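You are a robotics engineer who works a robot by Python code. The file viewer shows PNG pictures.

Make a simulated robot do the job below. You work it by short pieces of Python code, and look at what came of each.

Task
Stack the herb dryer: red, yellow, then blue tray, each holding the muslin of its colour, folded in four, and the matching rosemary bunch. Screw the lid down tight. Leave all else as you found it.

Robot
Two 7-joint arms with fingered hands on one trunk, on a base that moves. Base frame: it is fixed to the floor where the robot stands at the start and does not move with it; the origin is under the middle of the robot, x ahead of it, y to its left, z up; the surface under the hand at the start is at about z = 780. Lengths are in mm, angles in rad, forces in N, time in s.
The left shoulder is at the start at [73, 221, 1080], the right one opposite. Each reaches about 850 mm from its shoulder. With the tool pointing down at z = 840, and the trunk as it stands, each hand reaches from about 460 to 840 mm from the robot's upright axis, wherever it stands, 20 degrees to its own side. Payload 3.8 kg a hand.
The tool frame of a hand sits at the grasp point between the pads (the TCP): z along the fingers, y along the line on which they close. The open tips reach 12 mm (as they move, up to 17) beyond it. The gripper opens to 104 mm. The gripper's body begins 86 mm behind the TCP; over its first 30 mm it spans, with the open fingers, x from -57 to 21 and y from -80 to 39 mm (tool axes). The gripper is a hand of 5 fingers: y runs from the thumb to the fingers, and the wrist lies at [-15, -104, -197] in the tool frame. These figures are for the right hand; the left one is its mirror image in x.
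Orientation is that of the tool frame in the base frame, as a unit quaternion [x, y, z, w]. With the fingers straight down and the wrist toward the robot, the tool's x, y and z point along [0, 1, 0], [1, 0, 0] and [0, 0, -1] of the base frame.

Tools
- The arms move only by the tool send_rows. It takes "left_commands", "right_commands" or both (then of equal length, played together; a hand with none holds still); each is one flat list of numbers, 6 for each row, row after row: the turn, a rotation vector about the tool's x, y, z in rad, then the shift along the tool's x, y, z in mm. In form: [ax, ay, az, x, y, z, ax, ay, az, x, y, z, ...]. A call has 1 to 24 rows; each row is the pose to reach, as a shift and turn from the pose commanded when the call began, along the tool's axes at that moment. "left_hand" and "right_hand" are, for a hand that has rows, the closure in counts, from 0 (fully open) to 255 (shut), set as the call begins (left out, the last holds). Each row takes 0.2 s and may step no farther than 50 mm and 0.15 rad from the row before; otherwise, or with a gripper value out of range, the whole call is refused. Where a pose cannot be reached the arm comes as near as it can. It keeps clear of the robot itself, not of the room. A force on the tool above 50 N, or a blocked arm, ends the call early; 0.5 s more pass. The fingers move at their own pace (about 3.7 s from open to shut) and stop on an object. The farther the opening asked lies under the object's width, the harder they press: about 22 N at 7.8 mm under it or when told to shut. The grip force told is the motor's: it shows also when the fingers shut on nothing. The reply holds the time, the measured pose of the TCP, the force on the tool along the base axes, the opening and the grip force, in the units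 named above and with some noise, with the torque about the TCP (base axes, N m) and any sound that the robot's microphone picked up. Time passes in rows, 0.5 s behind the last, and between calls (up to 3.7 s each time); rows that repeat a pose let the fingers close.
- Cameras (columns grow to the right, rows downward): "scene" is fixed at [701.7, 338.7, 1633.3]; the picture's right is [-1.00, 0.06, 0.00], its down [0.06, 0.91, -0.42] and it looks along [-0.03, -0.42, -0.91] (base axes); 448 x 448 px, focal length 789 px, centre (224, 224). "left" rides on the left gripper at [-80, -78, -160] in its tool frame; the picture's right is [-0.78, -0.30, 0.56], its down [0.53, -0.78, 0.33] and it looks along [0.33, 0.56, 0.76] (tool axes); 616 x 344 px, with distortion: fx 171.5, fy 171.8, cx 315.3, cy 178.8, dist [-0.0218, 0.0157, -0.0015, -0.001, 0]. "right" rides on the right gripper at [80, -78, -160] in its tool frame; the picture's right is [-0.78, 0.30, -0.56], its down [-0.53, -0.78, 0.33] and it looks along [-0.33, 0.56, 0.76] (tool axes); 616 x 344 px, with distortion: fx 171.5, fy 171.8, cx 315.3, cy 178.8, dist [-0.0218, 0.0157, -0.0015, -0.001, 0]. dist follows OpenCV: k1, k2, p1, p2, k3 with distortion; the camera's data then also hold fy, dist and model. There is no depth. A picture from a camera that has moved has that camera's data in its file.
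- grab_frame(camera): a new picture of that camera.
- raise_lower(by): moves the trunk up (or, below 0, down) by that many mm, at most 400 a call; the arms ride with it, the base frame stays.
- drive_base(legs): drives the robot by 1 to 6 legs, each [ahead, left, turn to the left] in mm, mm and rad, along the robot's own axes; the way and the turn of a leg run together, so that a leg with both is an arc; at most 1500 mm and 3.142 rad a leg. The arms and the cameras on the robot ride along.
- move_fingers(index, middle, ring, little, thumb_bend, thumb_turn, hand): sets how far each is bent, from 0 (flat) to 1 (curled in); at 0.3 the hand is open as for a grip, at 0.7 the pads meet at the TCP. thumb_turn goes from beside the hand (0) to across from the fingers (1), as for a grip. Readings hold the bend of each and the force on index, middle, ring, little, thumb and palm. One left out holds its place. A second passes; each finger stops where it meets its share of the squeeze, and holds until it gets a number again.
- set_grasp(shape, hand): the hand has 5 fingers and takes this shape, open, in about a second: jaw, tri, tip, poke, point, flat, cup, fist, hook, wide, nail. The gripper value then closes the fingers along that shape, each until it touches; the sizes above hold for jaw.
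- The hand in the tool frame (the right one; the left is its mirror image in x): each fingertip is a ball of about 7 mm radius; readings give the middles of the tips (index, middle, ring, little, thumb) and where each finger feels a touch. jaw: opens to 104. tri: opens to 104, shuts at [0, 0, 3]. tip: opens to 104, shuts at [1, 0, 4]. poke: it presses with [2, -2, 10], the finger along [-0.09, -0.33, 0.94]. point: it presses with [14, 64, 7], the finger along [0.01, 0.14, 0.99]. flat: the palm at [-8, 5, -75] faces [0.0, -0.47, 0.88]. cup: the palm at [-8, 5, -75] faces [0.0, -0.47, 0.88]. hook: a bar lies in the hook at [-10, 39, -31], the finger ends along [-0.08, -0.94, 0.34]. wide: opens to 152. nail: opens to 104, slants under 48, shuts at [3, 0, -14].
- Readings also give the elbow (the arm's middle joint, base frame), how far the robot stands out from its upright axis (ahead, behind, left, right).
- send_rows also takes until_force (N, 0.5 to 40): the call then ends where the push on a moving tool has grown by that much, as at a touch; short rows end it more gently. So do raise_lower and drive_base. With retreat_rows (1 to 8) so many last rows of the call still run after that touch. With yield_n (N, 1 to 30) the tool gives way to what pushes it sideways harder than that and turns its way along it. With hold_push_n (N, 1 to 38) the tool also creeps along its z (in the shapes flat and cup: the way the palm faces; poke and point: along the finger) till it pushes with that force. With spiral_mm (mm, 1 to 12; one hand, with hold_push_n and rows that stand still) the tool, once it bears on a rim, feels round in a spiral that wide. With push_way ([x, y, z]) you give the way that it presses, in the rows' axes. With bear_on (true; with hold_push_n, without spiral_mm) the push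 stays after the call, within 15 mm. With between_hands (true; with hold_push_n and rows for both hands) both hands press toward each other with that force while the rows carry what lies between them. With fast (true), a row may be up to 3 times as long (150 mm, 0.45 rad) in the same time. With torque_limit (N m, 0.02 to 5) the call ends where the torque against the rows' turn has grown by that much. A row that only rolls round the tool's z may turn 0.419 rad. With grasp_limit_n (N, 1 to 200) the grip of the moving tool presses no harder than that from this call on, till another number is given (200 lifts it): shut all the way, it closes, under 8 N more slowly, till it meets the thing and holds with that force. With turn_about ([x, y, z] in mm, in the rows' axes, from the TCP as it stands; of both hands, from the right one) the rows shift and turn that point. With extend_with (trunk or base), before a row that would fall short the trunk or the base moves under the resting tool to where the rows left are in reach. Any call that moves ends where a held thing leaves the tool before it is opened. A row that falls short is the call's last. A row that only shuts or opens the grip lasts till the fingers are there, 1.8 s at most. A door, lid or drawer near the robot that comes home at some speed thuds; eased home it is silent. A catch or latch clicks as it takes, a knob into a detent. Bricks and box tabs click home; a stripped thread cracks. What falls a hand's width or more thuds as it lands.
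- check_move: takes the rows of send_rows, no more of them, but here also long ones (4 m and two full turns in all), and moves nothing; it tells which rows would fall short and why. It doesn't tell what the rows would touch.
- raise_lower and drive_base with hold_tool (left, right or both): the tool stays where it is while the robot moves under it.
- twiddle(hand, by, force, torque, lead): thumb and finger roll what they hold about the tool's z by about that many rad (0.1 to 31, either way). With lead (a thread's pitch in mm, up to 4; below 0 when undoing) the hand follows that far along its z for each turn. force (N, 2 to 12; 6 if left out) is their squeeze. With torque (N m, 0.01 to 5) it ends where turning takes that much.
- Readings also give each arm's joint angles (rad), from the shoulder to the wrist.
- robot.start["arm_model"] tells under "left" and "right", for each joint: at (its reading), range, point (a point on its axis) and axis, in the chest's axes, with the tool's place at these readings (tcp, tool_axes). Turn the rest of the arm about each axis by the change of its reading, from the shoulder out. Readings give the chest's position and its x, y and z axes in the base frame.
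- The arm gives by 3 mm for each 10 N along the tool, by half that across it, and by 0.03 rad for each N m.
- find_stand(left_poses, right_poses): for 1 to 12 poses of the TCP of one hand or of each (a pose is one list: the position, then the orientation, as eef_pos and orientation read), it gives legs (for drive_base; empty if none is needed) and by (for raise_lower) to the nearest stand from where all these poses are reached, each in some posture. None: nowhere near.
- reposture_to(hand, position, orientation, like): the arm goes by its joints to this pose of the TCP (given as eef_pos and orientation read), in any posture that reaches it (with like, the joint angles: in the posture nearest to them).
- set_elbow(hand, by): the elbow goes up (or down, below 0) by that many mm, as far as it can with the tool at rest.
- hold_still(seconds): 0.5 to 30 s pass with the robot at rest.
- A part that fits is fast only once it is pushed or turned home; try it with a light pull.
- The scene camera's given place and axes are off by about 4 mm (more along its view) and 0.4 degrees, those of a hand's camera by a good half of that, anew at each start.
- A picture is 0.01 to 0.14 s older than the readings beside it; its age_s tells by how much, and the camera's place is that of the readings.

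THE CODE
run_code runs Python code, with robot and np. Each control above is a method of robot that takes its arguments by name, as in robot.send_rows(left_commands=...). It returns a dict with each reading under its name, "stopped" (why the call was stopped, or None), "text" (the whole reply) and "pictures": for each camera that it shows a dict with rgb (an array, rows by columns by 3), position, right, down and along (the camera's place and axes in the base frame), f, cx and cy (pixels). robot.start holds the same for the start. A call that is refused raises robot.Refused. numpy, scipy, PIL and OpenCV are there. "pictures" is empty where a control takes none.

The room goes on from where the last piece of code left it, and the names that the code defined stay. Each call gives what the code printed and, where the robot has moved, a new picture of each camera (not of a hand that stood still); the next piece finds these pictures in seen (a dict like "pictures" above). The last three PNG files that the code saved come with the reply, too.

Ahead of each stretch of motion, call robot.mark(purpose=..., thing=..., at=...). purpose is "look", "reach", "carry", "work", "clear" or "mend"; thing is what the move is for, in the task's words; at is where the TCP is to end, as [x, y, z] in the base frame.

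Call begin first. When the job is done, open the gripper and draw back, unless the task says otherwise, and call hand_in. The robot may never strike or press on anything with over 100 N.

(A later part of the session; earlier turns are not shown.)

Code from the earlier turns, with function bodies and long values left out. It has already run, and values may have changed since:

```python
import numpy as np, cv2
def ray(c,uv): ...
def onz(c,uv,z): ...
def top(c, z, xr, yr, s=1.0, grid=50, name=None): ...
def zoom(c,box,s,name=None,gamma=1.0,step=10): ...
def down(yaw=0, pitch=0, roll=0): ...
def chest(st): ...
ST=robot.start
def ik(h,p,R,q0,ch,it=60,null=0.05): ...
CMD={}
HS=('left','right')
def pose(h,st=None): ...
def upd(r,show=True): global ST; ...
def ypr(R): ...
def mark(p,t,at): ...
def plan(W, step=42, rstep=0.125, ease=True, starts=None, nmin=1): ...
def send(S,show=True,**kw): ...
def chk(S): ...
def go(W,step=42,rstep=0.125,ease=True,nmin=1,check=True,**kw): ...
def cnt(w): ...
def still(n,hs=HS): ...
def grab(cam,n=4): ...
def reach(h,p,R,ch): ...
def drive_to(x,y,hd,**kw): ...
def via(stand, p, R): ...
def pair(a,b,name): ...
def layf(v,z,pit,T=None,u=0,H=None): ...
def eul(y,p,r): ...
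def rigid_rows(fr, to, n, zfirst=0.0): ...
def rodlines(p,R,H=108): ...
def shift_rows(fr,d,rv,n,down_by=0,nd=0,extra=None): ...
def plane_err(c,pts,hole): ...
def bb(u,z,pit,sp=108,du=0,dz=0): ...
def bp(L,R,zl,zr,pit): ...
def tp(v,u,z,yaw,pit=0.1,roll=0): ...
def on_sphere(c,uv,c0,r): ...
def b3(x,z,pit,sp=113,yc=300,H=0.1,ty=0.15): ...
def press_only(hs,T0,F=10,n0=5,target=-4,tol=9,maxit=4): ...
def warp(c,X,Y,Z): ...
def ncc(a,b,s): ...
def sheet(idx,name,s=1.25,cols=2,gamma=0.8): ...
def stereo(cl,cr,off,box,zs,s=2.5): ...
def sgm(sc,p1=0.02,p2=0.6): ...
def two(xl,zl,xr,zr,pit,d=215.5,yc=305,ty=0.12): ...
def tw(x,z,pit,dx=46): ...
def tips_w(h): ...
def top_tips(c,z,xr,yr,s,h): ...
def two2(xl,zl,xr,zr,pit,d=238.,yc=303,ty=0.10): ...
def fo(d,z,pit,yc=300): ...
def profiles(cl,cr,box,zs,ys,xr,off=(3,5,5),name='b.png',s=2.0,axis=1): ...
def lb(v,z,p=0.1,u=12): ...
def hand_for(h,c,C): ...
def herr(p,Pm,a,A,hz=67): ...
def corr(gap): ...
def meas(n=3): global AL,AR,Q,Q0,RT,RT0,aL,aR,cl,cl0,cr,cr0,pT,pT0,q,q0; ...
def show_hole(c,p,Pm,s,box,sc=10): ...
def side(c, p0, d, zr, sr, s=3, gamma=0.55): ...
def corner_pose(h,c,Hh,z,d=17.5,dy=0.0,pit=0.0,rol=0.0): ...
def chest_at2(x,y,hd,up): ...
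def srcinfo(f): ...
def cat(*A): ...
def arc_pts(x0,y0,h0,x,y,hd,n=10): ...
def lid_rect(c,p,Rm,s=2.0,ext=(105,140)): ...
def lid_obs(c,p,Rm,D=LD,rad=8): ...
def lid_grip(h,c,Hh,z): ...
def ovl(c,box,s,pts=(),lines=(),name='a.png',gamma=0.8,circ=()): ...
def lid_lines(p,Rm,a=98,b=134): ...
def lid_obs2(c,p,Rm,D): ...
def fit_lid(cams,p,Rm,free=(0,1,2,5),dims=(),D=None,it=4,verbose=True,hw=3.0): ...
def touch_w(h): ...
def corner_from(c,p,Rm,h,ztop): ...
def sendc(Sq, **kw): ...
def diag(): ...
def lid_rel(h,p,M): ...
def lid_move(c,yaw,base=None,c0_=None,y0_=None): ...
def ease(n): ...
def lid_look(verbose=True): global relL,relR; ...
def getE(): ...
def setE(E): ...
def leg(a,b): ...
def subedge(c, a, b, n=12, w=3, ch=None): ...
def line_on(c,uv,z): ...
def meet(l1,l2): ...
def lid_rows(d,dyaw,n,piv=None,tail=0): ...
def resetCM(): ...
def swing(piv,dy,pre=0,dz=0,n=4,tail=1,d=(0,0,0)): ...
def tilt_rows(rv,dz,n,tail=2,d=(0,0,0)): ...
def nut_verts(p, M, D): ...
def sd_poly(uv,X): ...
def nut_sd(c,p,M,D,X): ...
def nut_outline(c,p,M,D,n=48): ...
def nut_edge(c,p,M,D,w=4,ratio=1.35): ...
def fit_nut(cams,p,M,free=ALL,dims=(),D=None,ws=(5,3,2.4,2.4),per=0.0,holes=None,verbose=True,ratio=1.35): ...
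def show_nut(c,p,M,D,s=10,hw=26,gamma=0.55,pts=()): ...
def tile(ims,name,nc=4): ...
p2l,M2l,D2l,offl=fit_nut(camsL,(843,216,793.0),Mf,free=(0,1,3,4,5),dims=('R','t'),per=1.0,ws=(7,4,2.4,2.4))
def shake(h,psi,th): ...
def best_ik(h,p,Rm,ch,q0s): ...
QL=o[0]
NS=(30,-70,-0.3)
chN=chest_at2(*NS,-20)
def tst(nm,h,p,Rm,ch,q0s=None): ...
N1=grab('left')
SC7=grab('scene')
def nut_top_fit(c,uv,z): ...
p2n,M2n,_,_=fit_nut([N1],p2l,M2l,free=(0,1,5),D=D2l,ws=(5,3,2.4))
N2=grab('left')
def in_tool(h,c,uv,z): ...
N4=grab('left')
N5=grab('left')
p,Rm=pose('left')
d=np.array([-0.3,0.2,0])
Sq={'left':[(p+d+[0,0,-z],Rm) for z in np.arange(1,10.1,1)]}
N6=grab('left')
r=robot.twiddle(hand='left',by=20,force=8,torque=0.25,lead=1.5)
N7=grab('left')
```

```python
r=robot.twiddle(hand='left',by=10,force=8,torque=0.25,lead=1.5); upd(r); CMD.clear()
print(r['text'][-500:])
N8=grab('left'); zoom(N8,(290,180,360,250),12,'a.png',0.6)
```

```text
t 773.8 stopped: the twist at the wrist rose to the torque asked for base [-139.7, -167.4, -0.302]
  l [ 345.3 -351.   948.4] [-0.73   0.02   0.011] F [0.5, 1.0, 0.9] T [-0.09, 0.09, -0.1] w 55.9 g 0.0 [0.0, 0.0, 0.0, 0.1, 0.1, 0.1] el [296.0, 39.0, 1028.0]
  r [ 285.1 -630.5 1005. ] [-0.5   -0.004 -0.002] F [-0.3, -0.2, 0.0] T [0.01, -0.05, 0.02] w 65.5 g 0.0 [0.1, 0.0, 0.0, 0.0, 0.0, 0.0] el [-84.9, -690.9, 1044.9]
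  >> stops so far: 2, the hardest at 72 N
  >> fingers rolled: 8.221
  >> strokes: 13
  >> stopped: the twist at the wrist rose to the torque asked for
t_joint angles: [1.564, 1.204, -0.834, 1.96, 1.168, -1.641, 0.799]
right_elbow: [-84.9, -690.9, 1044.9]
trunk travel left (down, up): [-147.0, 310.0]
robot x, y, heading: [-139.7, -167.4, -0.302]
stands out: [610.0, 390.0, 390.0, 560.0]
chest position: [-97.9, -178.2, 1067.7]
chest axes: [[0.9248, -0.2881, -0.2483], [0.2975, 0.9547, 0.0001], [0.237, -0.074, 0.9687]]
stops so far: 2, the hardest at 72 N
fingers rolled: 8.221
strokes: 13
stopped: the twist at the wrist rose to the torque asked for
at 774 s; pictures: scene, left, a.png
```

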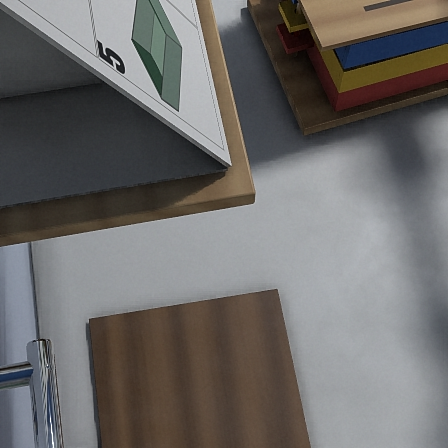

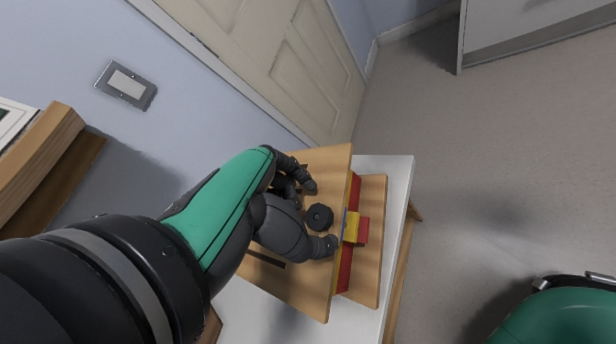

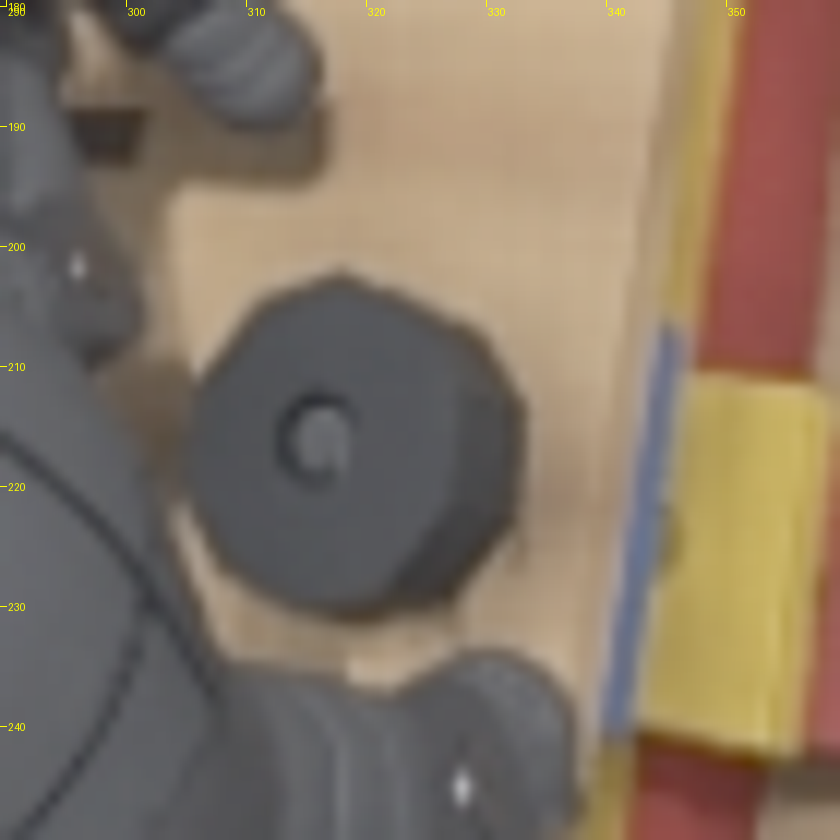

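```python
SC8=grab('scene')
def base_corner(c,a,b,e1,e2,z=797):
    l1=line_on(c,subedge(c,a,b,16,2.5),z); l2=line_on(c,subedge(c,e1,e2,12,2.5),z); return meet(l1,l2).round(1),np.arctan2(l1[1][1],l1[1][0]).round(4)
tile([zoom(SC7,(235,0,448,150),4,None,0.7),zoom(SC8,(235,0,448,150),4,None,0.7)],'a.png',2)
for z in (947,949,951): print(z,onz(N8,(315.8,216.3),z).round(1),onz(N7,(317.5,211.7),z).round(1))
print(in_tool('left',N8,(315.8,216.3),0).round(1), ST['left_fingertips'])
R18=grab('right'); zoom(R18,(0,0,220,260),4,'b.png',0.8)
```

```text
947 [ 346.1 -344.9  947. ] [ 356.2 -338.3  947. ]
949 [ 344.7 -345.1  949. ] [ 354.8 -338.6  949. ]
951 [ 343.2 -345.3  951. ] [ 353.4 -338.9  951. ]
[ 4.3 -4.1  0. ] [[-0.2, 35.0, 3.7], [9.1, -3.8, -47.9], [25.1, -6.7, -55.3], [36.9, -6.2, -62.6], [0.0, -36.0, 3.4]]
at 774 s; pictures: a.png, b.png
```

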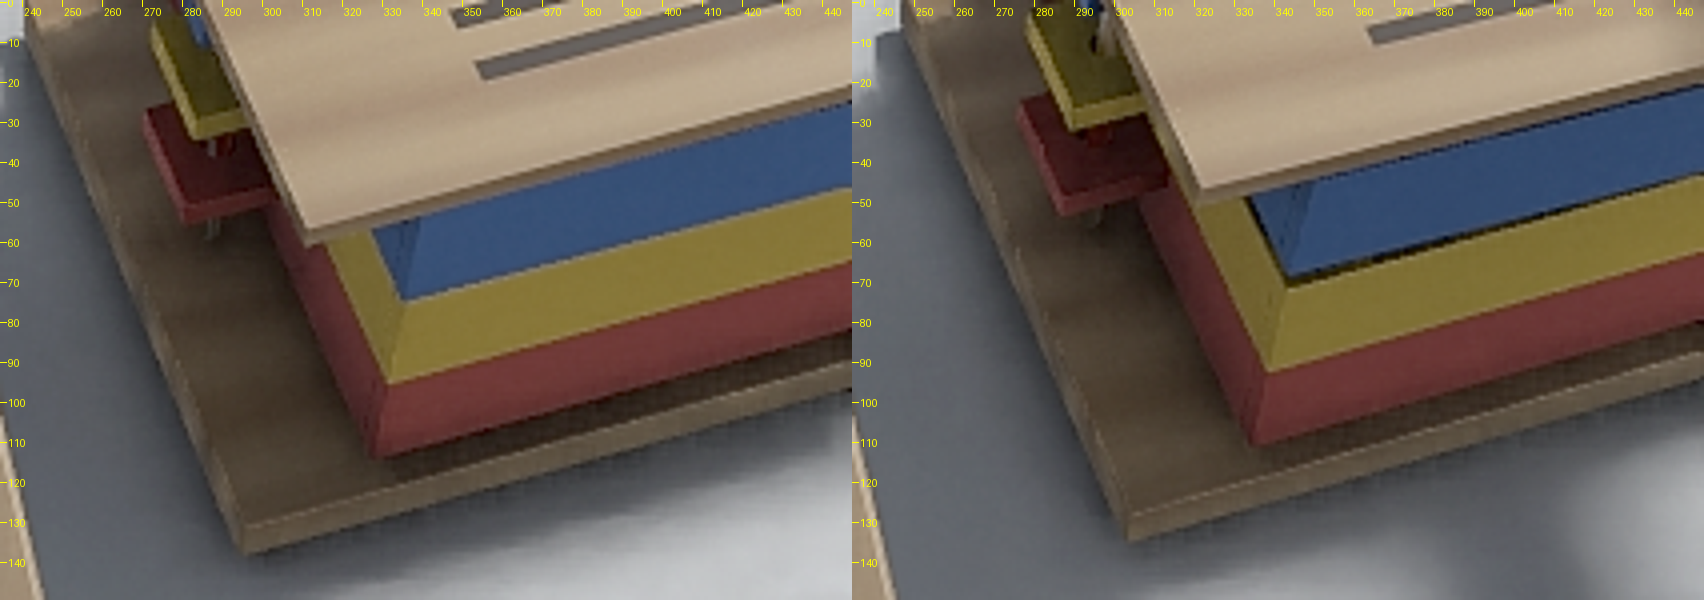

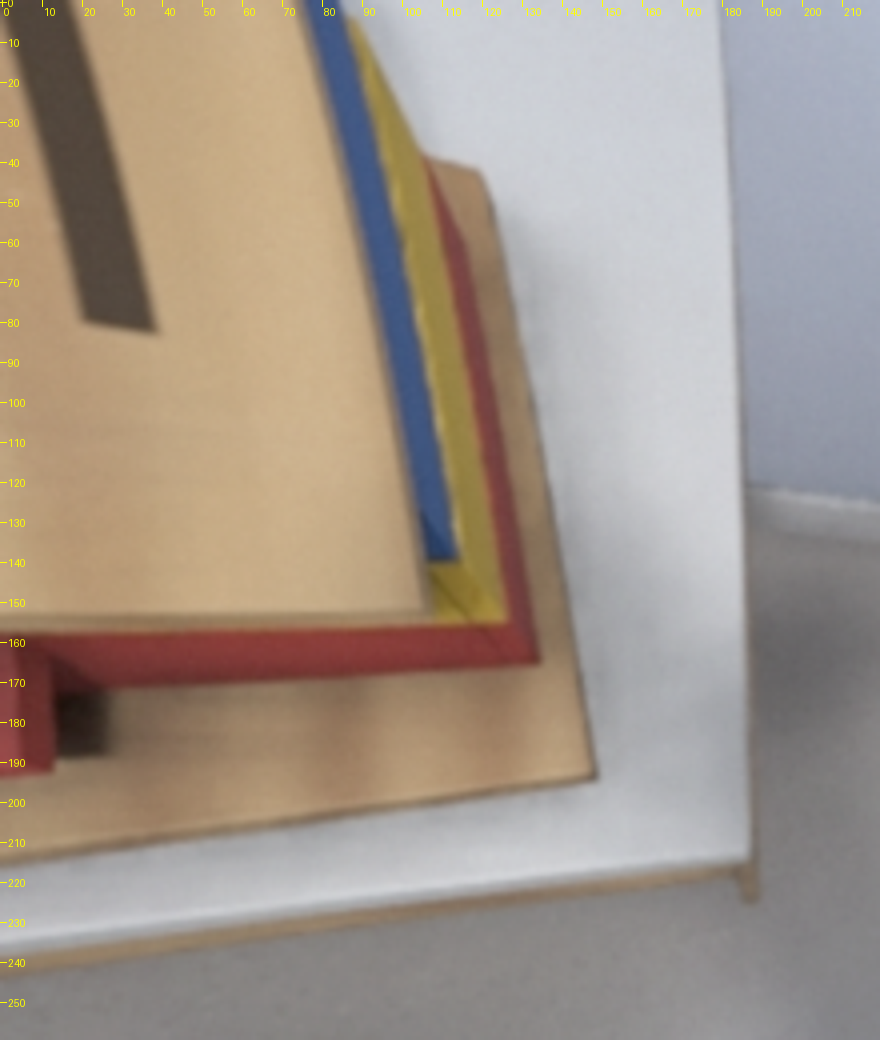

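```python
def in_tool_x(h,c,uv,x):
    p,Rm=pose(h,c['st']); o=Rm.T@(np.array(c['position'])-p); d=Rm.T@ray(c,uv); return o+d*(x-o[0])/d[0]
for nm,uv in (('PIP dot',(289.5,179.5)),('PIP outer',(295,184)),('DIP outer',(301.5,205)),('mid outer',(296,196))):
    print(nm,[in_tool_x('left',N2,uv,x).round(1).tolist() for x in (3,10)])
for nm,uv in (('PIP dot',(291,184.5)),('PIP outer',(296,188)),('DIP outer',(299,205))):
    print('closed',nm,[in_tool_x('left',N4,uv,x).round(1).tolist() for x in (3,10)])
# wall and board edge near the second nut, left frame
top(N1,778,(800,900),(140,290),6,10,'a.png'); top(N2,786,(800,900),(140,290),6,10,'b.png')
c=N2; p2m,M2m,_,_=fit_nut([N2],p2n,M2n,free=(0,1,5),D=D2l,ws=(5,3,2.4))
```

```text
PIP dot [[3.0, 31.9, -34.2], [10.0, 41.1, -23.8]]
PIP outer [[3.0, 28.9, -26.1], [10.0, 37.9, -14.9]]
DIP outer [[3.0, 2.0, -25.3], [10.0, 8.8, -14.1]]
mid outer [[3.0, 11.5, -30.6], [10.0, 19.0, -19.9]]
closed PIP dot [[3.0, 26.7, -33.4], [10.0, 35.4, -22.9]]
closed PIP outer [[3.0, 24.8, -25.8], [10.0, 33.4, -14.6]]
closed DIP outer [[3.0, 2.3, -29.2], [10.0, 9.0, -18.4]]
nut [849.4 218.2 793. ] axis [0.994 0.101 0.045] x [ 0.05 -0.08 -1.  ] n 48 mad 0.082 {'R': 15.68, 't': 13.41, 'rh': 8.0, 'lh': 6.0, 'N': 10.0}
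at 774 s; pictures: a.png, b.png
```

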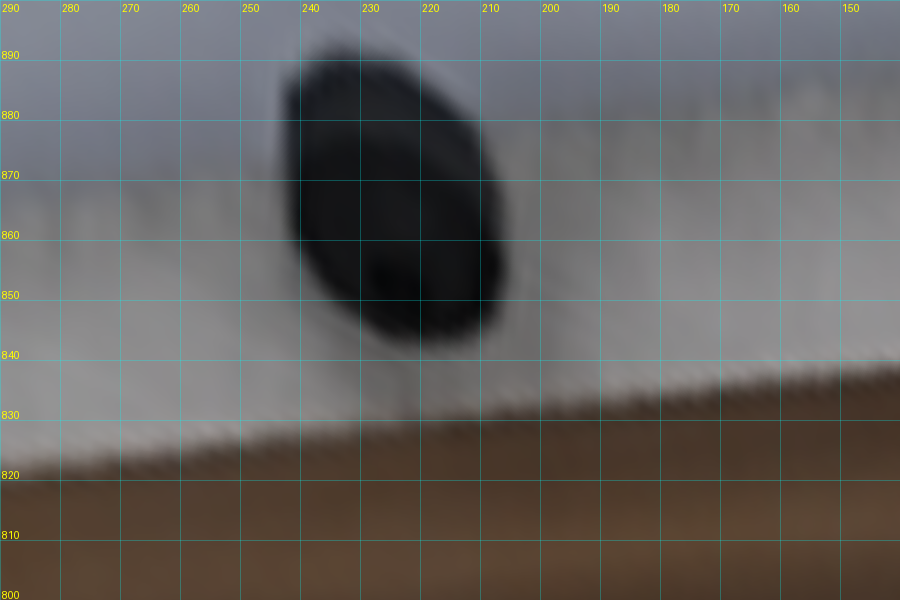

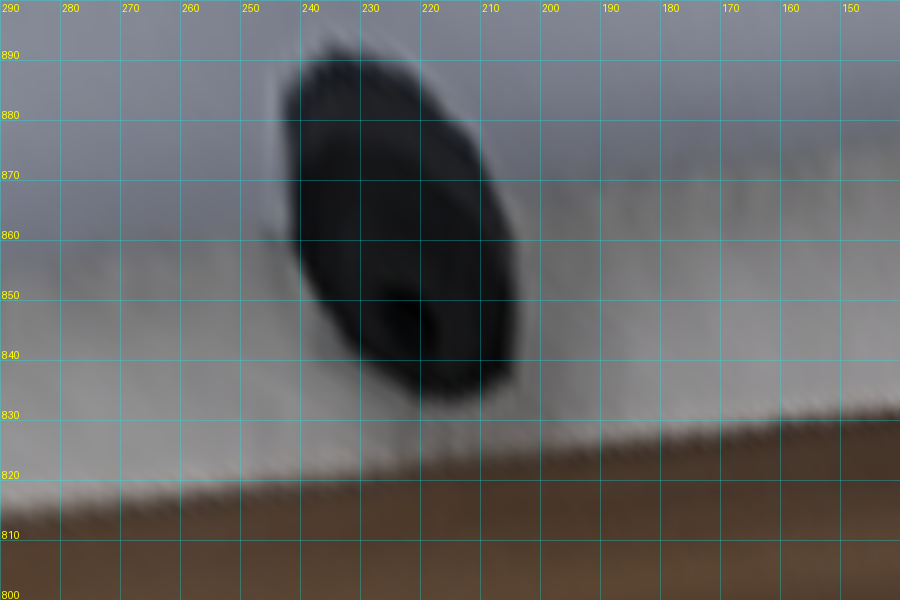

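```python
def lean(yaw,th):  # left hand: turn about the closing axis; th>0 puts the little-finger side down
    return shake('left',yaw-np.pi/2,th)
print(ypr(lean(0.3,0)),ypr(lean(0.3,0.5)),lean(0,0.5)[:,2])
QN={h:np.array(ST[h+'_joint angles']) for h in HS}
def chain(h,poses,ch,q):
    o=[]
    for p,Rm in poses:
        q,err,m,pts=ik(h,np.asarray(p,float),Rm,q,ch); o.append((round(float(err),1),round(float(m),2),q.round(2)))
    return o
for pt in [(690,150,803),(570,170,796),(660,110,803)]:
    for yw in (0,.4,.8):
        o=chain('left',[(pt,lean(yw,t)) for t in (.9,.5,0,-.5,-.95)],chN,QL)
        print(pt,yw,[x[:2] for x in o],o[0][2],o[-1][2],[reach('left',np.array(pt,float),lean(yw,t),chN) for t in (.9,-.95)])
for st in [(30,-70,-0.3),(36,-50,-0.25),(40,-30,-0.2)]:
    c_=chest_at2(*st,-20); tst(str(st),'left',(847.5,218,796),shake('left',.07,.45),c_); tst(' far','left',(571,-286,955),down(-.9),c_); tst(' near','left',(345,-345,950),down(-1.2),c_)
    tst(' right near','right',(345,-345,953),down(0.2),c_); tst(' right near','right',(345,-345,953),down(0.8),c_)
```

```text
[ 0.3 -0.   0. ] [ 0.3  0.  -0.5] [ 0.         -0.47942554 -0.87758256]
(690, 150, 803) 0 [(0.0, 0.13), (0.0, 0.78), (0.0, 0.66), (0.0, 0.51), (0.0, 0.27)] [ 1.17  1.54 -1.32  1.57  2.73 -0.44 -0.27] [ 1.71  0.93 -1.8   1.72  0.47 -1.74  0.85] [481, 451]
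(690, 150, 803) 0.4 [(0.0, 0.63), (0.0, 0.58), (0.0, 0.66), (0.0, 0.33), (0.0, 0.24)] [ 1.33  1.64 -1.53  1.89  0.45 -0.17  2.21] [ 1.99  0.61 -2.24  1.35  1.   -1.77  1.14] [413, 521]
(690, 150, 803) 0.8 [(0.0, 0.26), (0.0, 0.49), (0.0, 0.42), (0.0, 0.33), (0.1, 0.13)] [ 1.37  1.59 -1.58  2.08  0.12 -0.75  2.74] [ 1.88  0.4  -2.26  0.85  1.28 -1.87  1.14] [367, 589]
(570, 170, 796) 0 [(0.0, 0.55), (0.0, 0.37), (0.0, 0.22), (0.1, 0.21), (0.1, 0.28)] [ 0.56  1.95 -1.08  1.96  0.68  0.44  1.86] [-0.8   2.29  0.52  2.18  0.77 -1.72  1.37] [396, 340]
(570, 170, 796) 0.4 [(0.0, 0.28), (0.1, 0.18), (0.1, 0.2), (0.0, 0.11), (0.1, 0.08)] [ 1.58  2.02 -1.92  2.23 -0.11 -0.15  2.6 ] [ 2.12  0.82 -2.34  1.91  1.02 -1.93  1.43] [327, 408]
(570, 170, 796) 0.8 [(0.1, 0.08), (0.1, 0.08), (0.0, 0.27), (0.0, 0.19), (0.1, 0.05)] [ 1.88  2.02 -2.22  2.43 -0.1  -0.74  2.66] [ 2.11  0.69 -2.38  1.61  1.37 -1.96  1.56] [274, 474]
(660, 110, 803) 0 [(0.0, 0.24), (0.0, 0.6), (0.0, 0.53), (0.0, 0.43), (0.0, 0.28)] [ 1.49  1.59 -1.66  1.77  2.62 -0.3  -0.14] [ 2.03  0.75 -2.21  1.78  0.74 -1.73  1.11] [440, 436]
(660, 110, 803) 0.4 [(0.0, 0.46), (0.0, 0.43), (0.0, 0.54), (0.0, 0.33), (0.0, 0.19)] [ 1.34  1.66 -1.57  2.05  0.18 -0.31  2.48] [ 2.03  0.53 -2.28  1.44  1.11 -1.82  1.25] [374, 507]
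(660, 110, 803) 0.8 [(0.0, 0.22), (0.0, 0.37), (0.0, 0.36), (0.0, 0.29), (0.1, 0.08)] [ 1.3   1.56 -1.54  2.21  0.07 -0.9   2.78] [ 1.94  0.36 -2.31  1.    1.38 -1.92  1.27] [334, 573]
(30, -70, -0.3) [848. 218. 796.] d 593 ('margin 0.55', array([ 1.59,  0.71, -1.41,  0.82,  0.66, -1.46,  2.29]))
 far [ 571 -286  955] d 477 ('margin 0.80', array([ 1.93,  0.42, -1.45,  1.59,  1.32, -1.2 ,  0.63]))
 near [ 345 -345  950] d 401 ('margin 0.57', array([ 1.97,  0.18, -1.42,  1.94,  1.27, -1.27,  0.93]))
 right near [ 345 -345  953] d 239 none
 right near [ 345 -345  953] d 289 ('margin 0.14', array([ 1.36,  1.43, -0.76,  2.37,  1.88, -1.23, -0.15]))
(36, -50, -0.25) [848. 218. 796.] d 597 ('margin 0.53', array([ 1.6 ,  0.59, -1.41,  0.77,  0.65, -1.48,  2.3 ]))
 far [ 571 -286  955] d 498 ('margin 0.68', array([ 1.94,  0.28, -1.45,  1.48,  1.31, -1.19,  0.61]))
 near [ 345 -345  950] d 427 ('margin 0.46', array([ 1.97,  0.06, -1.43,  1.83,  1.27, -1.25,  0.9 ]))
 right near [ 345 -345  953] d 231 none
 right near [ 345 -345  953] d 285 ('margin 0.12', array([ 1.36,  1.64, -0.78,  2.39,  2.01, -1.15, -0.28]))
(40, -30, -0.2) [848. 218. 796.] d 605 ('margin 0.53', array([ 1.61,  0.44, -1.42,  0.67,  0.63, -1.47,  2.3 ]))
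 far [ 571 -286  955] d 520 ('margin 0.53', array([ 1.94,  0.13, -1.45,  1.36,  1.32, -1.18,  0.58]))
 near [ 345 -345  950] d 453 ('margin 0.34', array([ 2.03, -0.06, -1.47,  1.71,  1.31, -1.19,  0.87]))
 right near [ 345 -345  953] d 229 none
 right near [ 345 -345  953] d 285 ('margin 0.12', array([ 1.41,  1.83, -0.86,  2.39,  2.13, -1.11, -0.42]))
at 774 s; pictures: none, as the robot has not moved
```

```python
mark('reach','second lid nut',[848,218,796])
p,Rm=pose('left'); R2p=shake('left',0.07,0.45)
pre_p,pre_R=via(NS,np.array([735,205,895.]),R2p); print(pre_p)
Wt={'left':[(p+[0,0,30],Rm),(np.array([385,-270,1000.]),down(-0.35)),(np.array([485,-60,975.]),lean(0.75,0.15)),(pre_p,pre_R)]}
St=cat({'left':[(p+[0,0,6],Rm)]},plan(Wt,step=40,rstep=0.135))
for a in St['left']: print(a[0].round(),end=' ')
if chk(St):
    r=send(St,left_hand=cnt(54))
    N9=grab('left')
    if not r['stopped']: r=drive_to(*NS)
N10=grab('left'); R19=grab('right'); zoom(R19,(0,0,330,344),3,'a.png',0.8)
```

```text
[565.84858963 106.18945094 895.        ]
[ 345. -351.  954.] [ 345. -351.  970.] [ 351. -340.  988.] [ 367. -308.  997.] [ 383. -273. 1000.] [ 396. -246. 1000.] [ 409. -220.  998.] [ 421. -195.  996.] [ 433. -169.  993.] [ 445. -144.  990.] [ 457. -120.  986.] [468. -95. 982.] [480. -71. 977.] [492. -46. 972.] [503. -22. 964.] [515.   2. 955.] [526.  26. 943.] [538.  49. 931.] [549.  73. 917.] [561.  96. 902.] [566. 106. 895.] check: every row is in reach
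t 778.6 stopped: None base [-139.7, -167.4, -0.302]
  l [565.5 107.2 895.2] [ 1.639  0.003 -0.45 ] F [0.0, 1.0, 1.0] T [-0.19, 0.06, -0.08] w 53.8 g 0.1 [0.0, 0.0, 0.0, 0.0, 0.0, 0.0] el [226.9, 210.9, 1030.9]
  >> left joints allow a turn about the tool's z of: [1.92, -0.698]
  >> stops so far: 2, the hardest at 72 N
t 781.1 stopped: None base [31.0, -66.8, -0.299]
  l [733.7 206.1 895.3] [ 1.641  0.002 -0.45 ] F [0.1, 1.4, 1.1] T [-0.24, 0.07, -0.1] w 53.8 g 0.0 [0.0, 0.0, 0.0, 0.0, 0.0, 0.0] el [395.0, 310.0, 1031.0]
  r [ 455.5 -532.  1005. ] [-0.499 -0.004 -0.002] F [-0.1, 0.1, 0.2] T [-0.02, 0.0, -0.01] w 65.5 g 0.0 [0.1, 0.0, 0.0, 0.1, 0.0, 0.0] el [84.8, -593.1, 1046.1]
  >> stops so far: 2, the hardest at 72 N
at 781 s; pictures: scene, right, left, a.png
```

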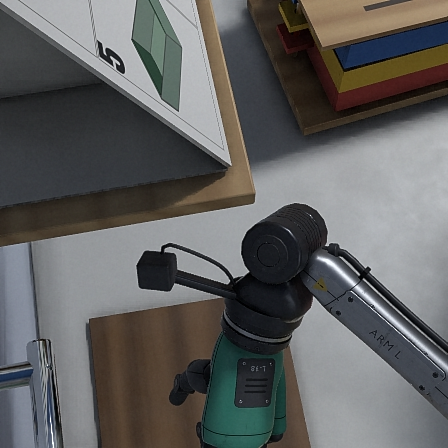

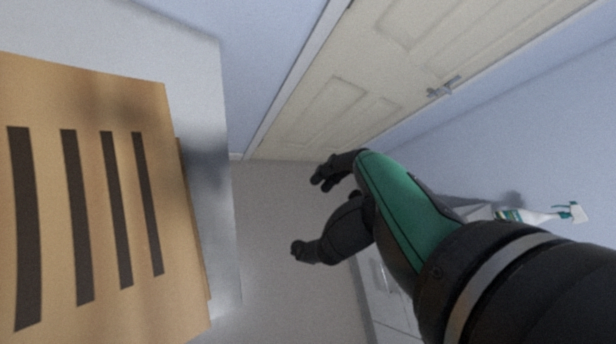

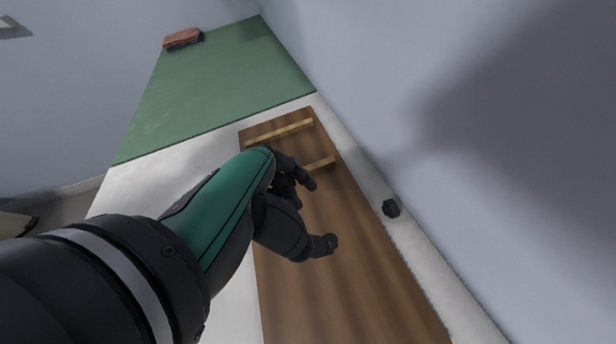

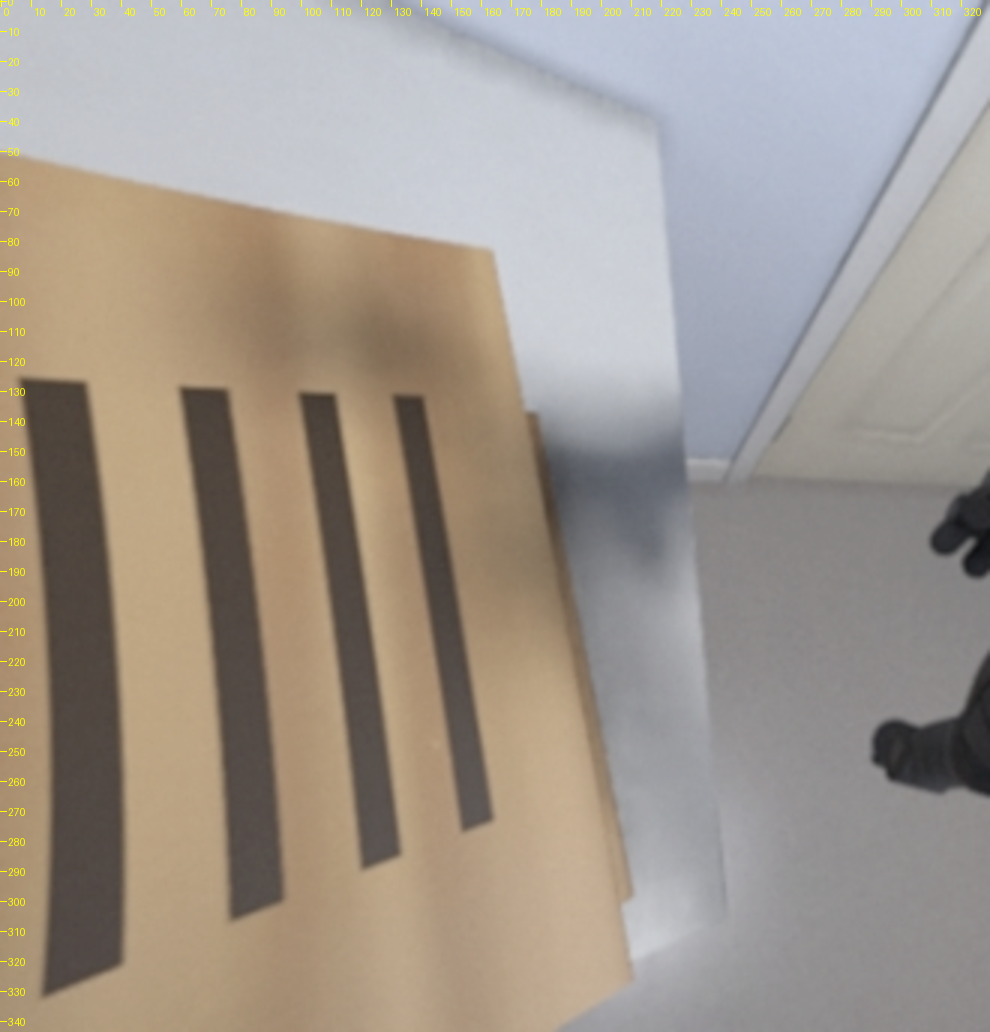

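```python
pa,Ma,Da,oa=fit_nut([N10],p2m,M2m,free=(0,1,5),D=dict(D2l,t=11,lh=8.5,rh=8.5),ws=(7,4,2.4))
hov=np.array([pa[0]-9,pa[1]-1,838.]); print(hov)
r=go({'left':[(np.array([800,212,868.]),R2p),(hov,R2p)]},step=28)
N11=grab('left')
pb,Mb,Db,ob=fit_nut([N11],pa,Ma,free=(0,1,5),D=Da,ws=(6,4,2.4))
pc_,Mc,Dc,oc=fit_nut([N11,N10,N2,N1],pb,Mb,free=(0,1,3,4,5),dims=('R','t','rh','lh'),D=Da,per=1.5,ws=(4,3,2.4)); print(oc.round(1))
tile([show_nut(c,pc_+o,Mc,Dc,10,22) for c,o in zip([N11,N10,N2],oc)],'a.png')
```

```text
nut [846.4 218.  793. ] axis [0.996 0.072 0.045] x [ 0.05 -0.08 -1.  ] n 48 mad 0.138 {'R': 15.68, 't': 11.0, 'rh': 8.5, 'lh': 8.5, 'N': 10.0}
[837.42575074 217.02330083 838.        ]
check: every row is in reach
t 783.1 stopped: None base [30.9, -66.8, -0.299]
  l [837.2 217.5 837.8] [ 1.641  0.    -0.452] F [0.3, 0.5, 0.9] T [-0.12, 0.06, -0.03] w 53.8 g 0.0 [0.1, 0.0, 0.0, 0.0, 0.0, 0.1] el [440.0, 231.9, 1012.0]
  >> left joints allow a turn about the tool's z of: [1.745, -0.524]
  >> stops so far: 2, the hardest at 72 N
nut [847.7 218.9 793. ] axis [0.991 0.125 0.045] x [ 0.05 -0.08 -1.  ] n 36 mad 0.379 {'R': 15.68, 't': 11.0, 'rh': 8.5, 'lh': 8.5, 'N': 10.0}
nut [846.8 217.7 793. ] axis [ 0.997  0.076 -0.002] x [ 0.01 -0.12 -0.99] n 182 mad 0.071 {'R': 15.86, 't': 11.88, 'rh': 8.91, 'lh': 6.02, 'N': 10.0}
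[[-0.6  0.5  1. ]
 [-1.5  0.3 -0. ]
 [ 0.4 -0.4  1.5]
 [ 2.2 -0.5 -0.5]]
at 784 s; pictures: scene, left, a.png
```

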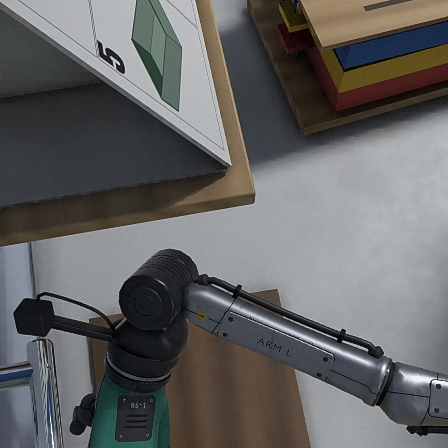

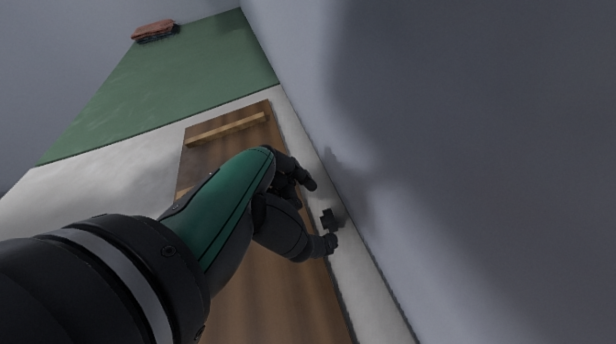

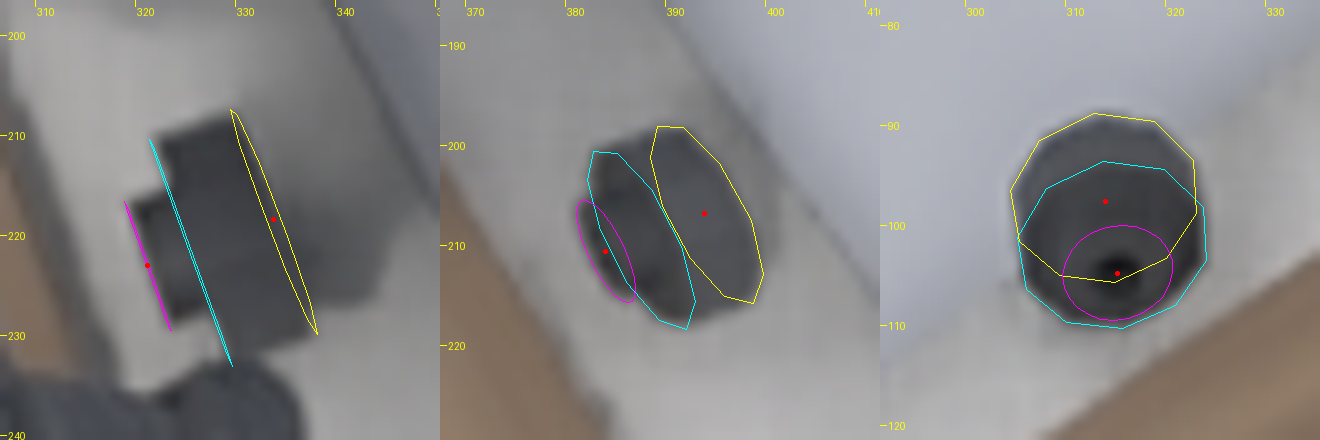

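```python
ND=dict(Dc)
g=np.array([844.7,219.3,797.0]); R2p=shake('left',0.076,0.45)
r=go({'left':[(g+[-2,0,18],R2p),(g,R2p)]},step=9,until_force=3)
N12=grab('left')
pd_,Md,_,_=fit_nut([N12],pc_+oc[0],Mc,free=(0,1,5),D=ND,ws=(3,2.4))
p,Rm=pose('left'); print('nut in tool',(Rm.T@(pd_-p)).round(1),ST['left_fingertips'])
tile([show_nut(N12,pd_,Md,ND,10,36,pts=tips_w('left')[[0,4]])],'a.png')
ok=(not r['stopped']) and np.linalg.norm((Rm.T@(pd_-p)-[0,-1,3.6]))<2.5; print(ok)
if ok:
    r=send(still(4,('left',)),left_hand=255,grasp_limit_n=9); print(ST['left_fingertips'],ST['left_touch'])
    N13=grab('left'); zoom(N13,(280,170,360,250),10,'b.png',0.6)
```

```text
check: every row is in reach
t 785.7 stopped: None base [30.9, -66.8, -0.299]
  l [845.2 219.5 796.7] [ 1.647  0.001 -0.45 ] F [0.5, 1.2, 1.3] T [-0.24, 0.13, -0.05] w 53.8 g 0.0 [0.0, 0.0, 0.0, 0.0, 0.0, 0.1] el [444.0, 216.0, 1001.0]
  >> left joints allow a turn about the tool's z of: [1.92, -0.349]
  >> stops so far: 2, the hardest at 72 N
nut [846.1 218.5 794. ] axis [ 0.999  0.051 -0.002] x [ 0.   -0.12 -0.99] n 37 mad 0.078 {'R': 15.86, 't': 11.88, 'rh': 8.91, 'lh': 6.02, 'N': 10.0}
nut in tool [ 0.5 -1.1  2.8] [[0.1, 34.1, 4.1], [8.6, -2.9, -47.8], [25.4, -7.7, -54.9], [36.5, -8.5, -61.1], [-0.3, -34.8, 3.6]]
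True
t 788.2 stopped: None base [30.9, -66.8, -0.299]
  l [844.9 219.  796.6] [ 1.647 -0.001 -0.448] F [0.5, 0.9, 0.9] T [-0.18, 0.11, -0.03] w 25.0 g 8.9 [7.7, 0.1, 0.0, 0.0, 7.6, 0.1] el [444.0, 216.0, 1001.0]
  >> left joints allow a turn about the tool's z of: [1.92, -0.349]
  >> stops so far: 2, the hardest at 72 N
[[-0.2, 17.5, 4.5], [9.2, -4.6, -55.9], [24.5, -6.9, -63.5], [36.6, -6.8, -68.4], [-0.4, -21.8, 2.9]] [[0.6, 13.6, 4.5], None, None, None, [0.0, -16.5, 3.2]]
at 788 s; pictures: scene, left, a.png, b.png
```

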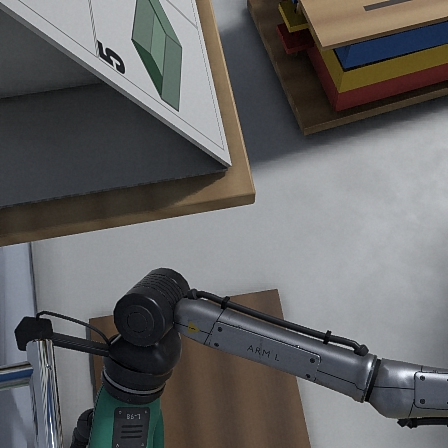

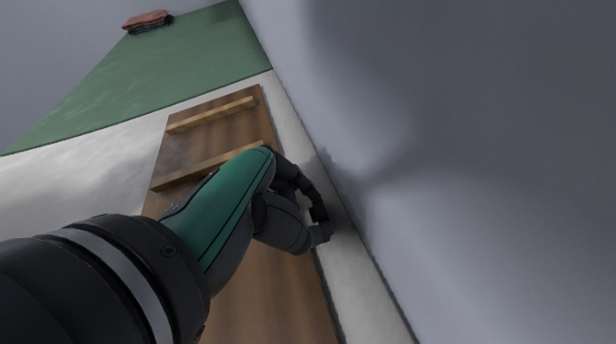

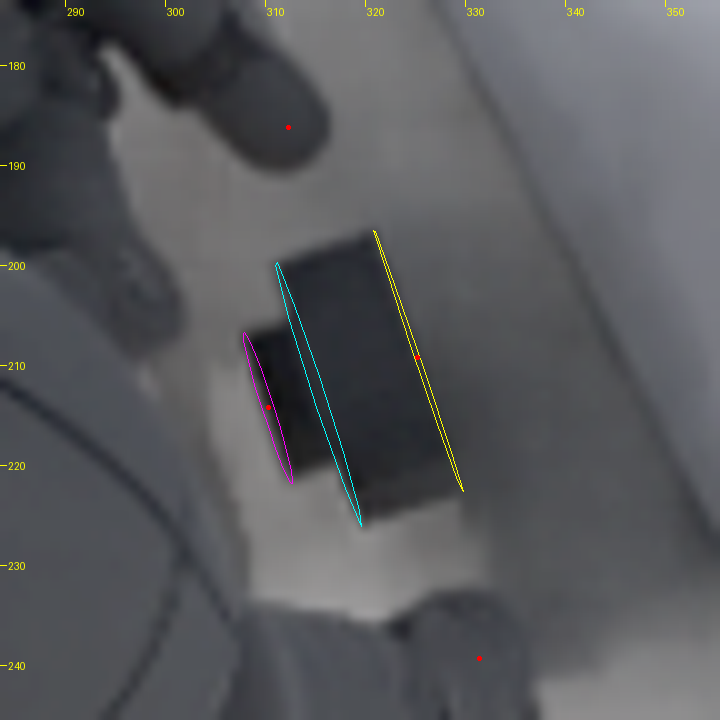

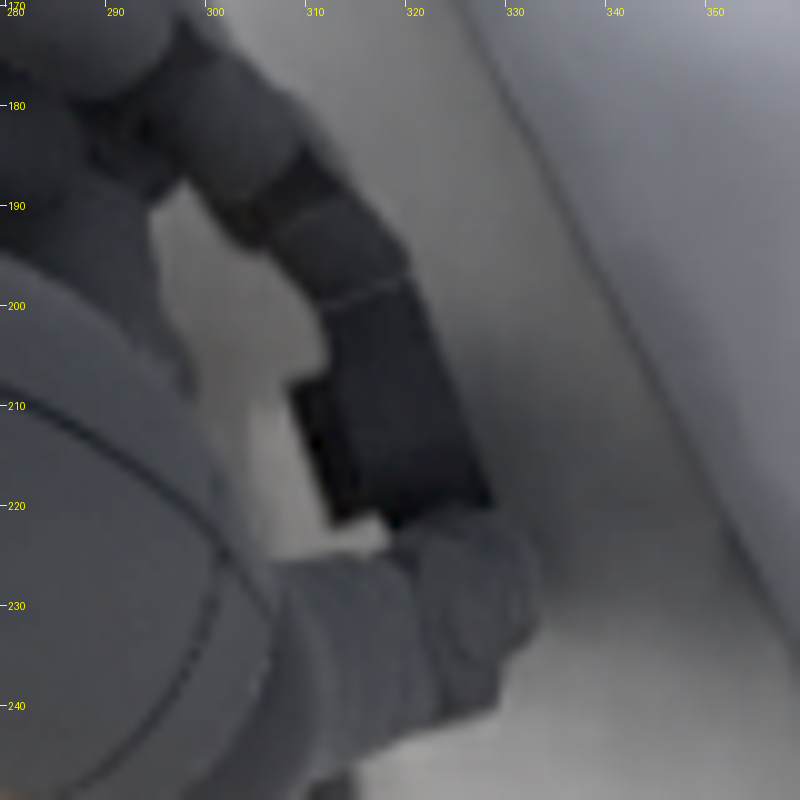

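```python
mark('carry','second lid nut',[750,200,806])
p,Rm=pose('left'); Rs=lean(0.9,0.92); g=np.array([752,200,806.])
o=chain('left',[(g,Rs),(g+[0,0,20],lean(.7,.4)),(g,lean(.5,0))],chest(ST),np.array(ST['left_joint angles'])); print(o)
Wt={'left':[(p+[-3,0,20],Rm),(np.array([805,210,838.]),lean(1.35,0.62)),(g+[4,0,20],lean(.95,.89)),(g+[0,0,10],Rs)]}
St=cat({'left':[(p+[0,0,5],Rm)]},plan(Wt,step=22,rstep=0.12))
for a in St['left']: print(a[0].round(),end=' ')
if chk(St): r=send(St)
N14=grab('left'); print(ST['left_fingertips'],ST['left_touch']); zoom(N14,(280,170,360,250),10,'b.png',0.6)
```

```text
[(0.0, 0.32, array([ 1.13,  1.51, -1.28,  1.84,  0.2 , -0.68,  2.68])), (0.0, 0.8, array([ 1.34,  1.39, -1.19,  1.71,  0.85, -1.03,  1.65])), (0.0, 0.72, array([ 1.43,  1.2 , -1.23,  1.55,  0.83, -1.29,  1.23]))]
[845. 219. 802.] [844. 219. 808.] [838. 218. 823.] [826. 215. 832.] [812. 212. 837.] [799. 209. 838.] [787. 206. 837.] [775. 203. 834.] [764. 201. 831.] [755. 200. 825.] [752. 200. 816.] check: every row is in reach
t 790.8 stopped: None base [30.9, -66.8, -0.299]
  l [752.4 200.3 816.5] [ 0.902  0.004 -0.92 ] F [0.4, 1.0, 0.9] T [-0.06, 0.16, -0.15] w 25.0 g 9.3 [7.7, 0.0, 0.1, 0.0, 7.6, 0.0] el [296.1, 385.1, 1040.0]
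  >> left joints allow a turn about the tool's z of: [0.524, -2.094]
  >> stops so far: 2, the hardest at 72 N
[[-0.2, 17.5, 4.5], [8.5, -2.4, -59.1], [25.0, -4.7, -65.6], [37.0, -4.6, -70.4], [-0.4, -21.8, 2.9]] [[0.0, 12.5, 4.0], None, None, None, [0.6, -15.8, 3.2]]
at 791 s; pictures: scene, left, b.png
```

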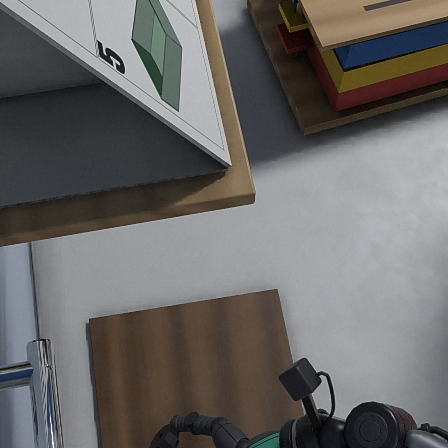

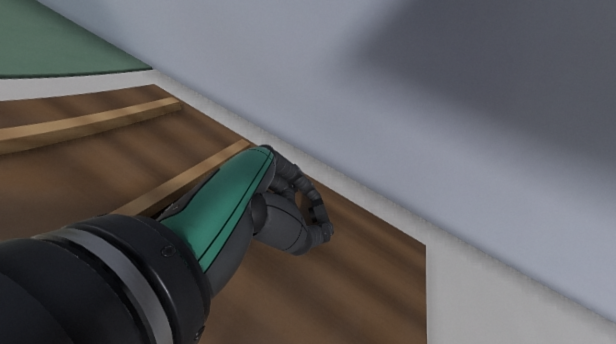

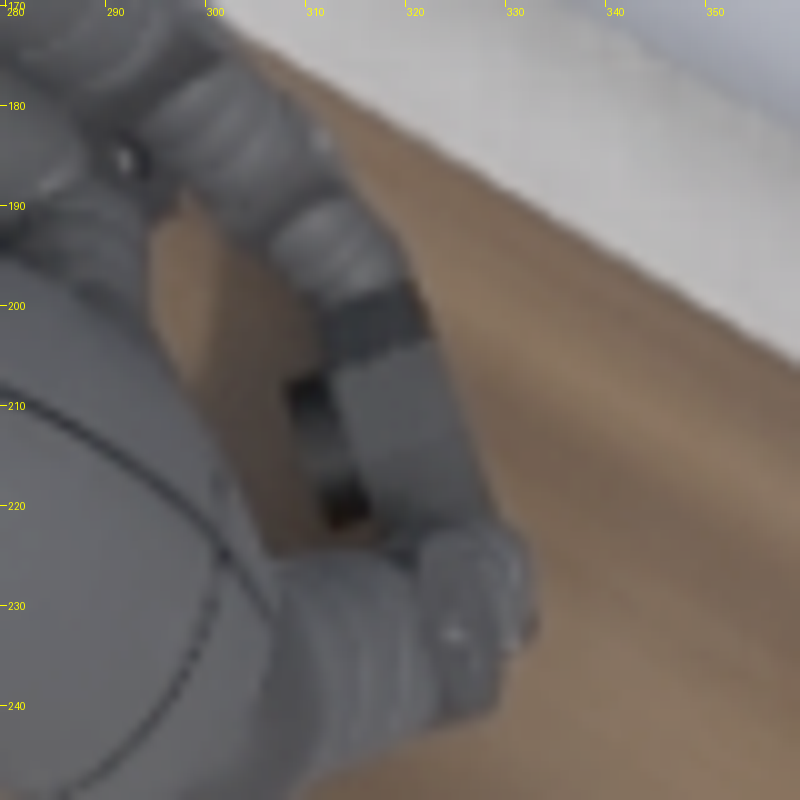

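```python
p,Rm=pose('left')
r=send({'left':[(p+[0,0,-z],Rm) for z in (3,6,8,9.5,11,12.5,14)]},until_force=1.8)
print(ST['left_touch'],ST['left_finger forces'])
```

```text
t 793.0 stopped: stopped in row 7 (left hand): the force on the tool changed by as much as was asked; the commanded pose now lies on the row's line, as far along as the tool got base [30.9, -66.8, -0.299]
  l [752.1 200.4 804.1] [ 0.904  0.003 -0.92 ] F [0.2, 0.7, 2.4] T [-0.03, 0.12, -0.08] w 24.8 g 8.7 [8.3, 0.0, 0.0, 0.1, 8.0, 0.1] el [299.1, 384.0, 1036.0]
  >> left joints allow a turn about the tool's z of: [0.524, -2.094]
  >> stops so far: 2, the hardest at 72 N
  >> stopped in row 7 (left hand): the force on the tool changed by as much as was asked; the commanded pose now lies on the row's line, as far along as the tool got
[[0.1, 14.3, 3.8], None, None, None, [0.9, -16.4, 2.9]] [8.3, 0.0, 0.0, 0.1, 8.0, 0.1]
at 793 s; pictures: scene, left
```

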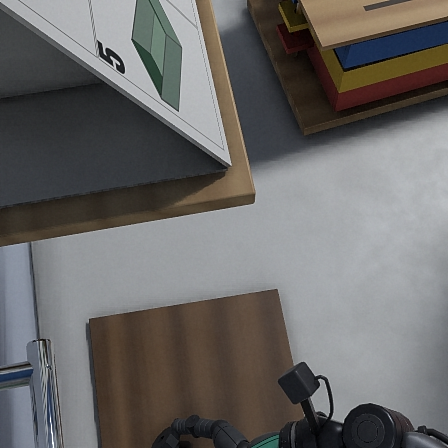

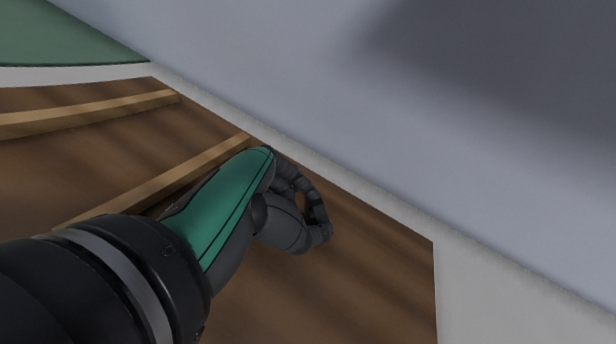

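```python
p,Rm=pose('left')
r=send({'left':[(p+[0,0,z],Rm) for z in (0,0,0,2,5)]},left_hand=cnt(56))
print(r['text'][-200:])
N15=grab('left'); zoom(N15,(270,165,370,260),9,'b.png',0.6)
```

```text
t 795.7 stopped: None base [30.9, -66.8, -0.299]
  l [752.4 200.1 808.8] [ 0.904  0.003 -0.92 ] F [0.2, 0.6, 0.9] T [-0.03, 0.11, -0.11] w 56.6 g 0.0 [0.0, 0.0, 0.0, 0.1, 0.0, 0.1] el [298.0, 384.0, 1037.1]
  >> left joints allow a turn about the tool's z of: [0.524, -2.094]
  >> stops so far: 2, the hardest at 72 N
s out: [640.0, 360.0, 570.0, 560.0]
chest position: [71.2, -80.6, 1068.1]
chest axes: [[0.9258, -0.2856, -0.2476], [0.2948, 0.9556, 0.0], [0.2366, -0.073, 0.9689]]
stops so far: 2, the hardest at 72 N
at 796 s; pictures: scene, left, b.png
```

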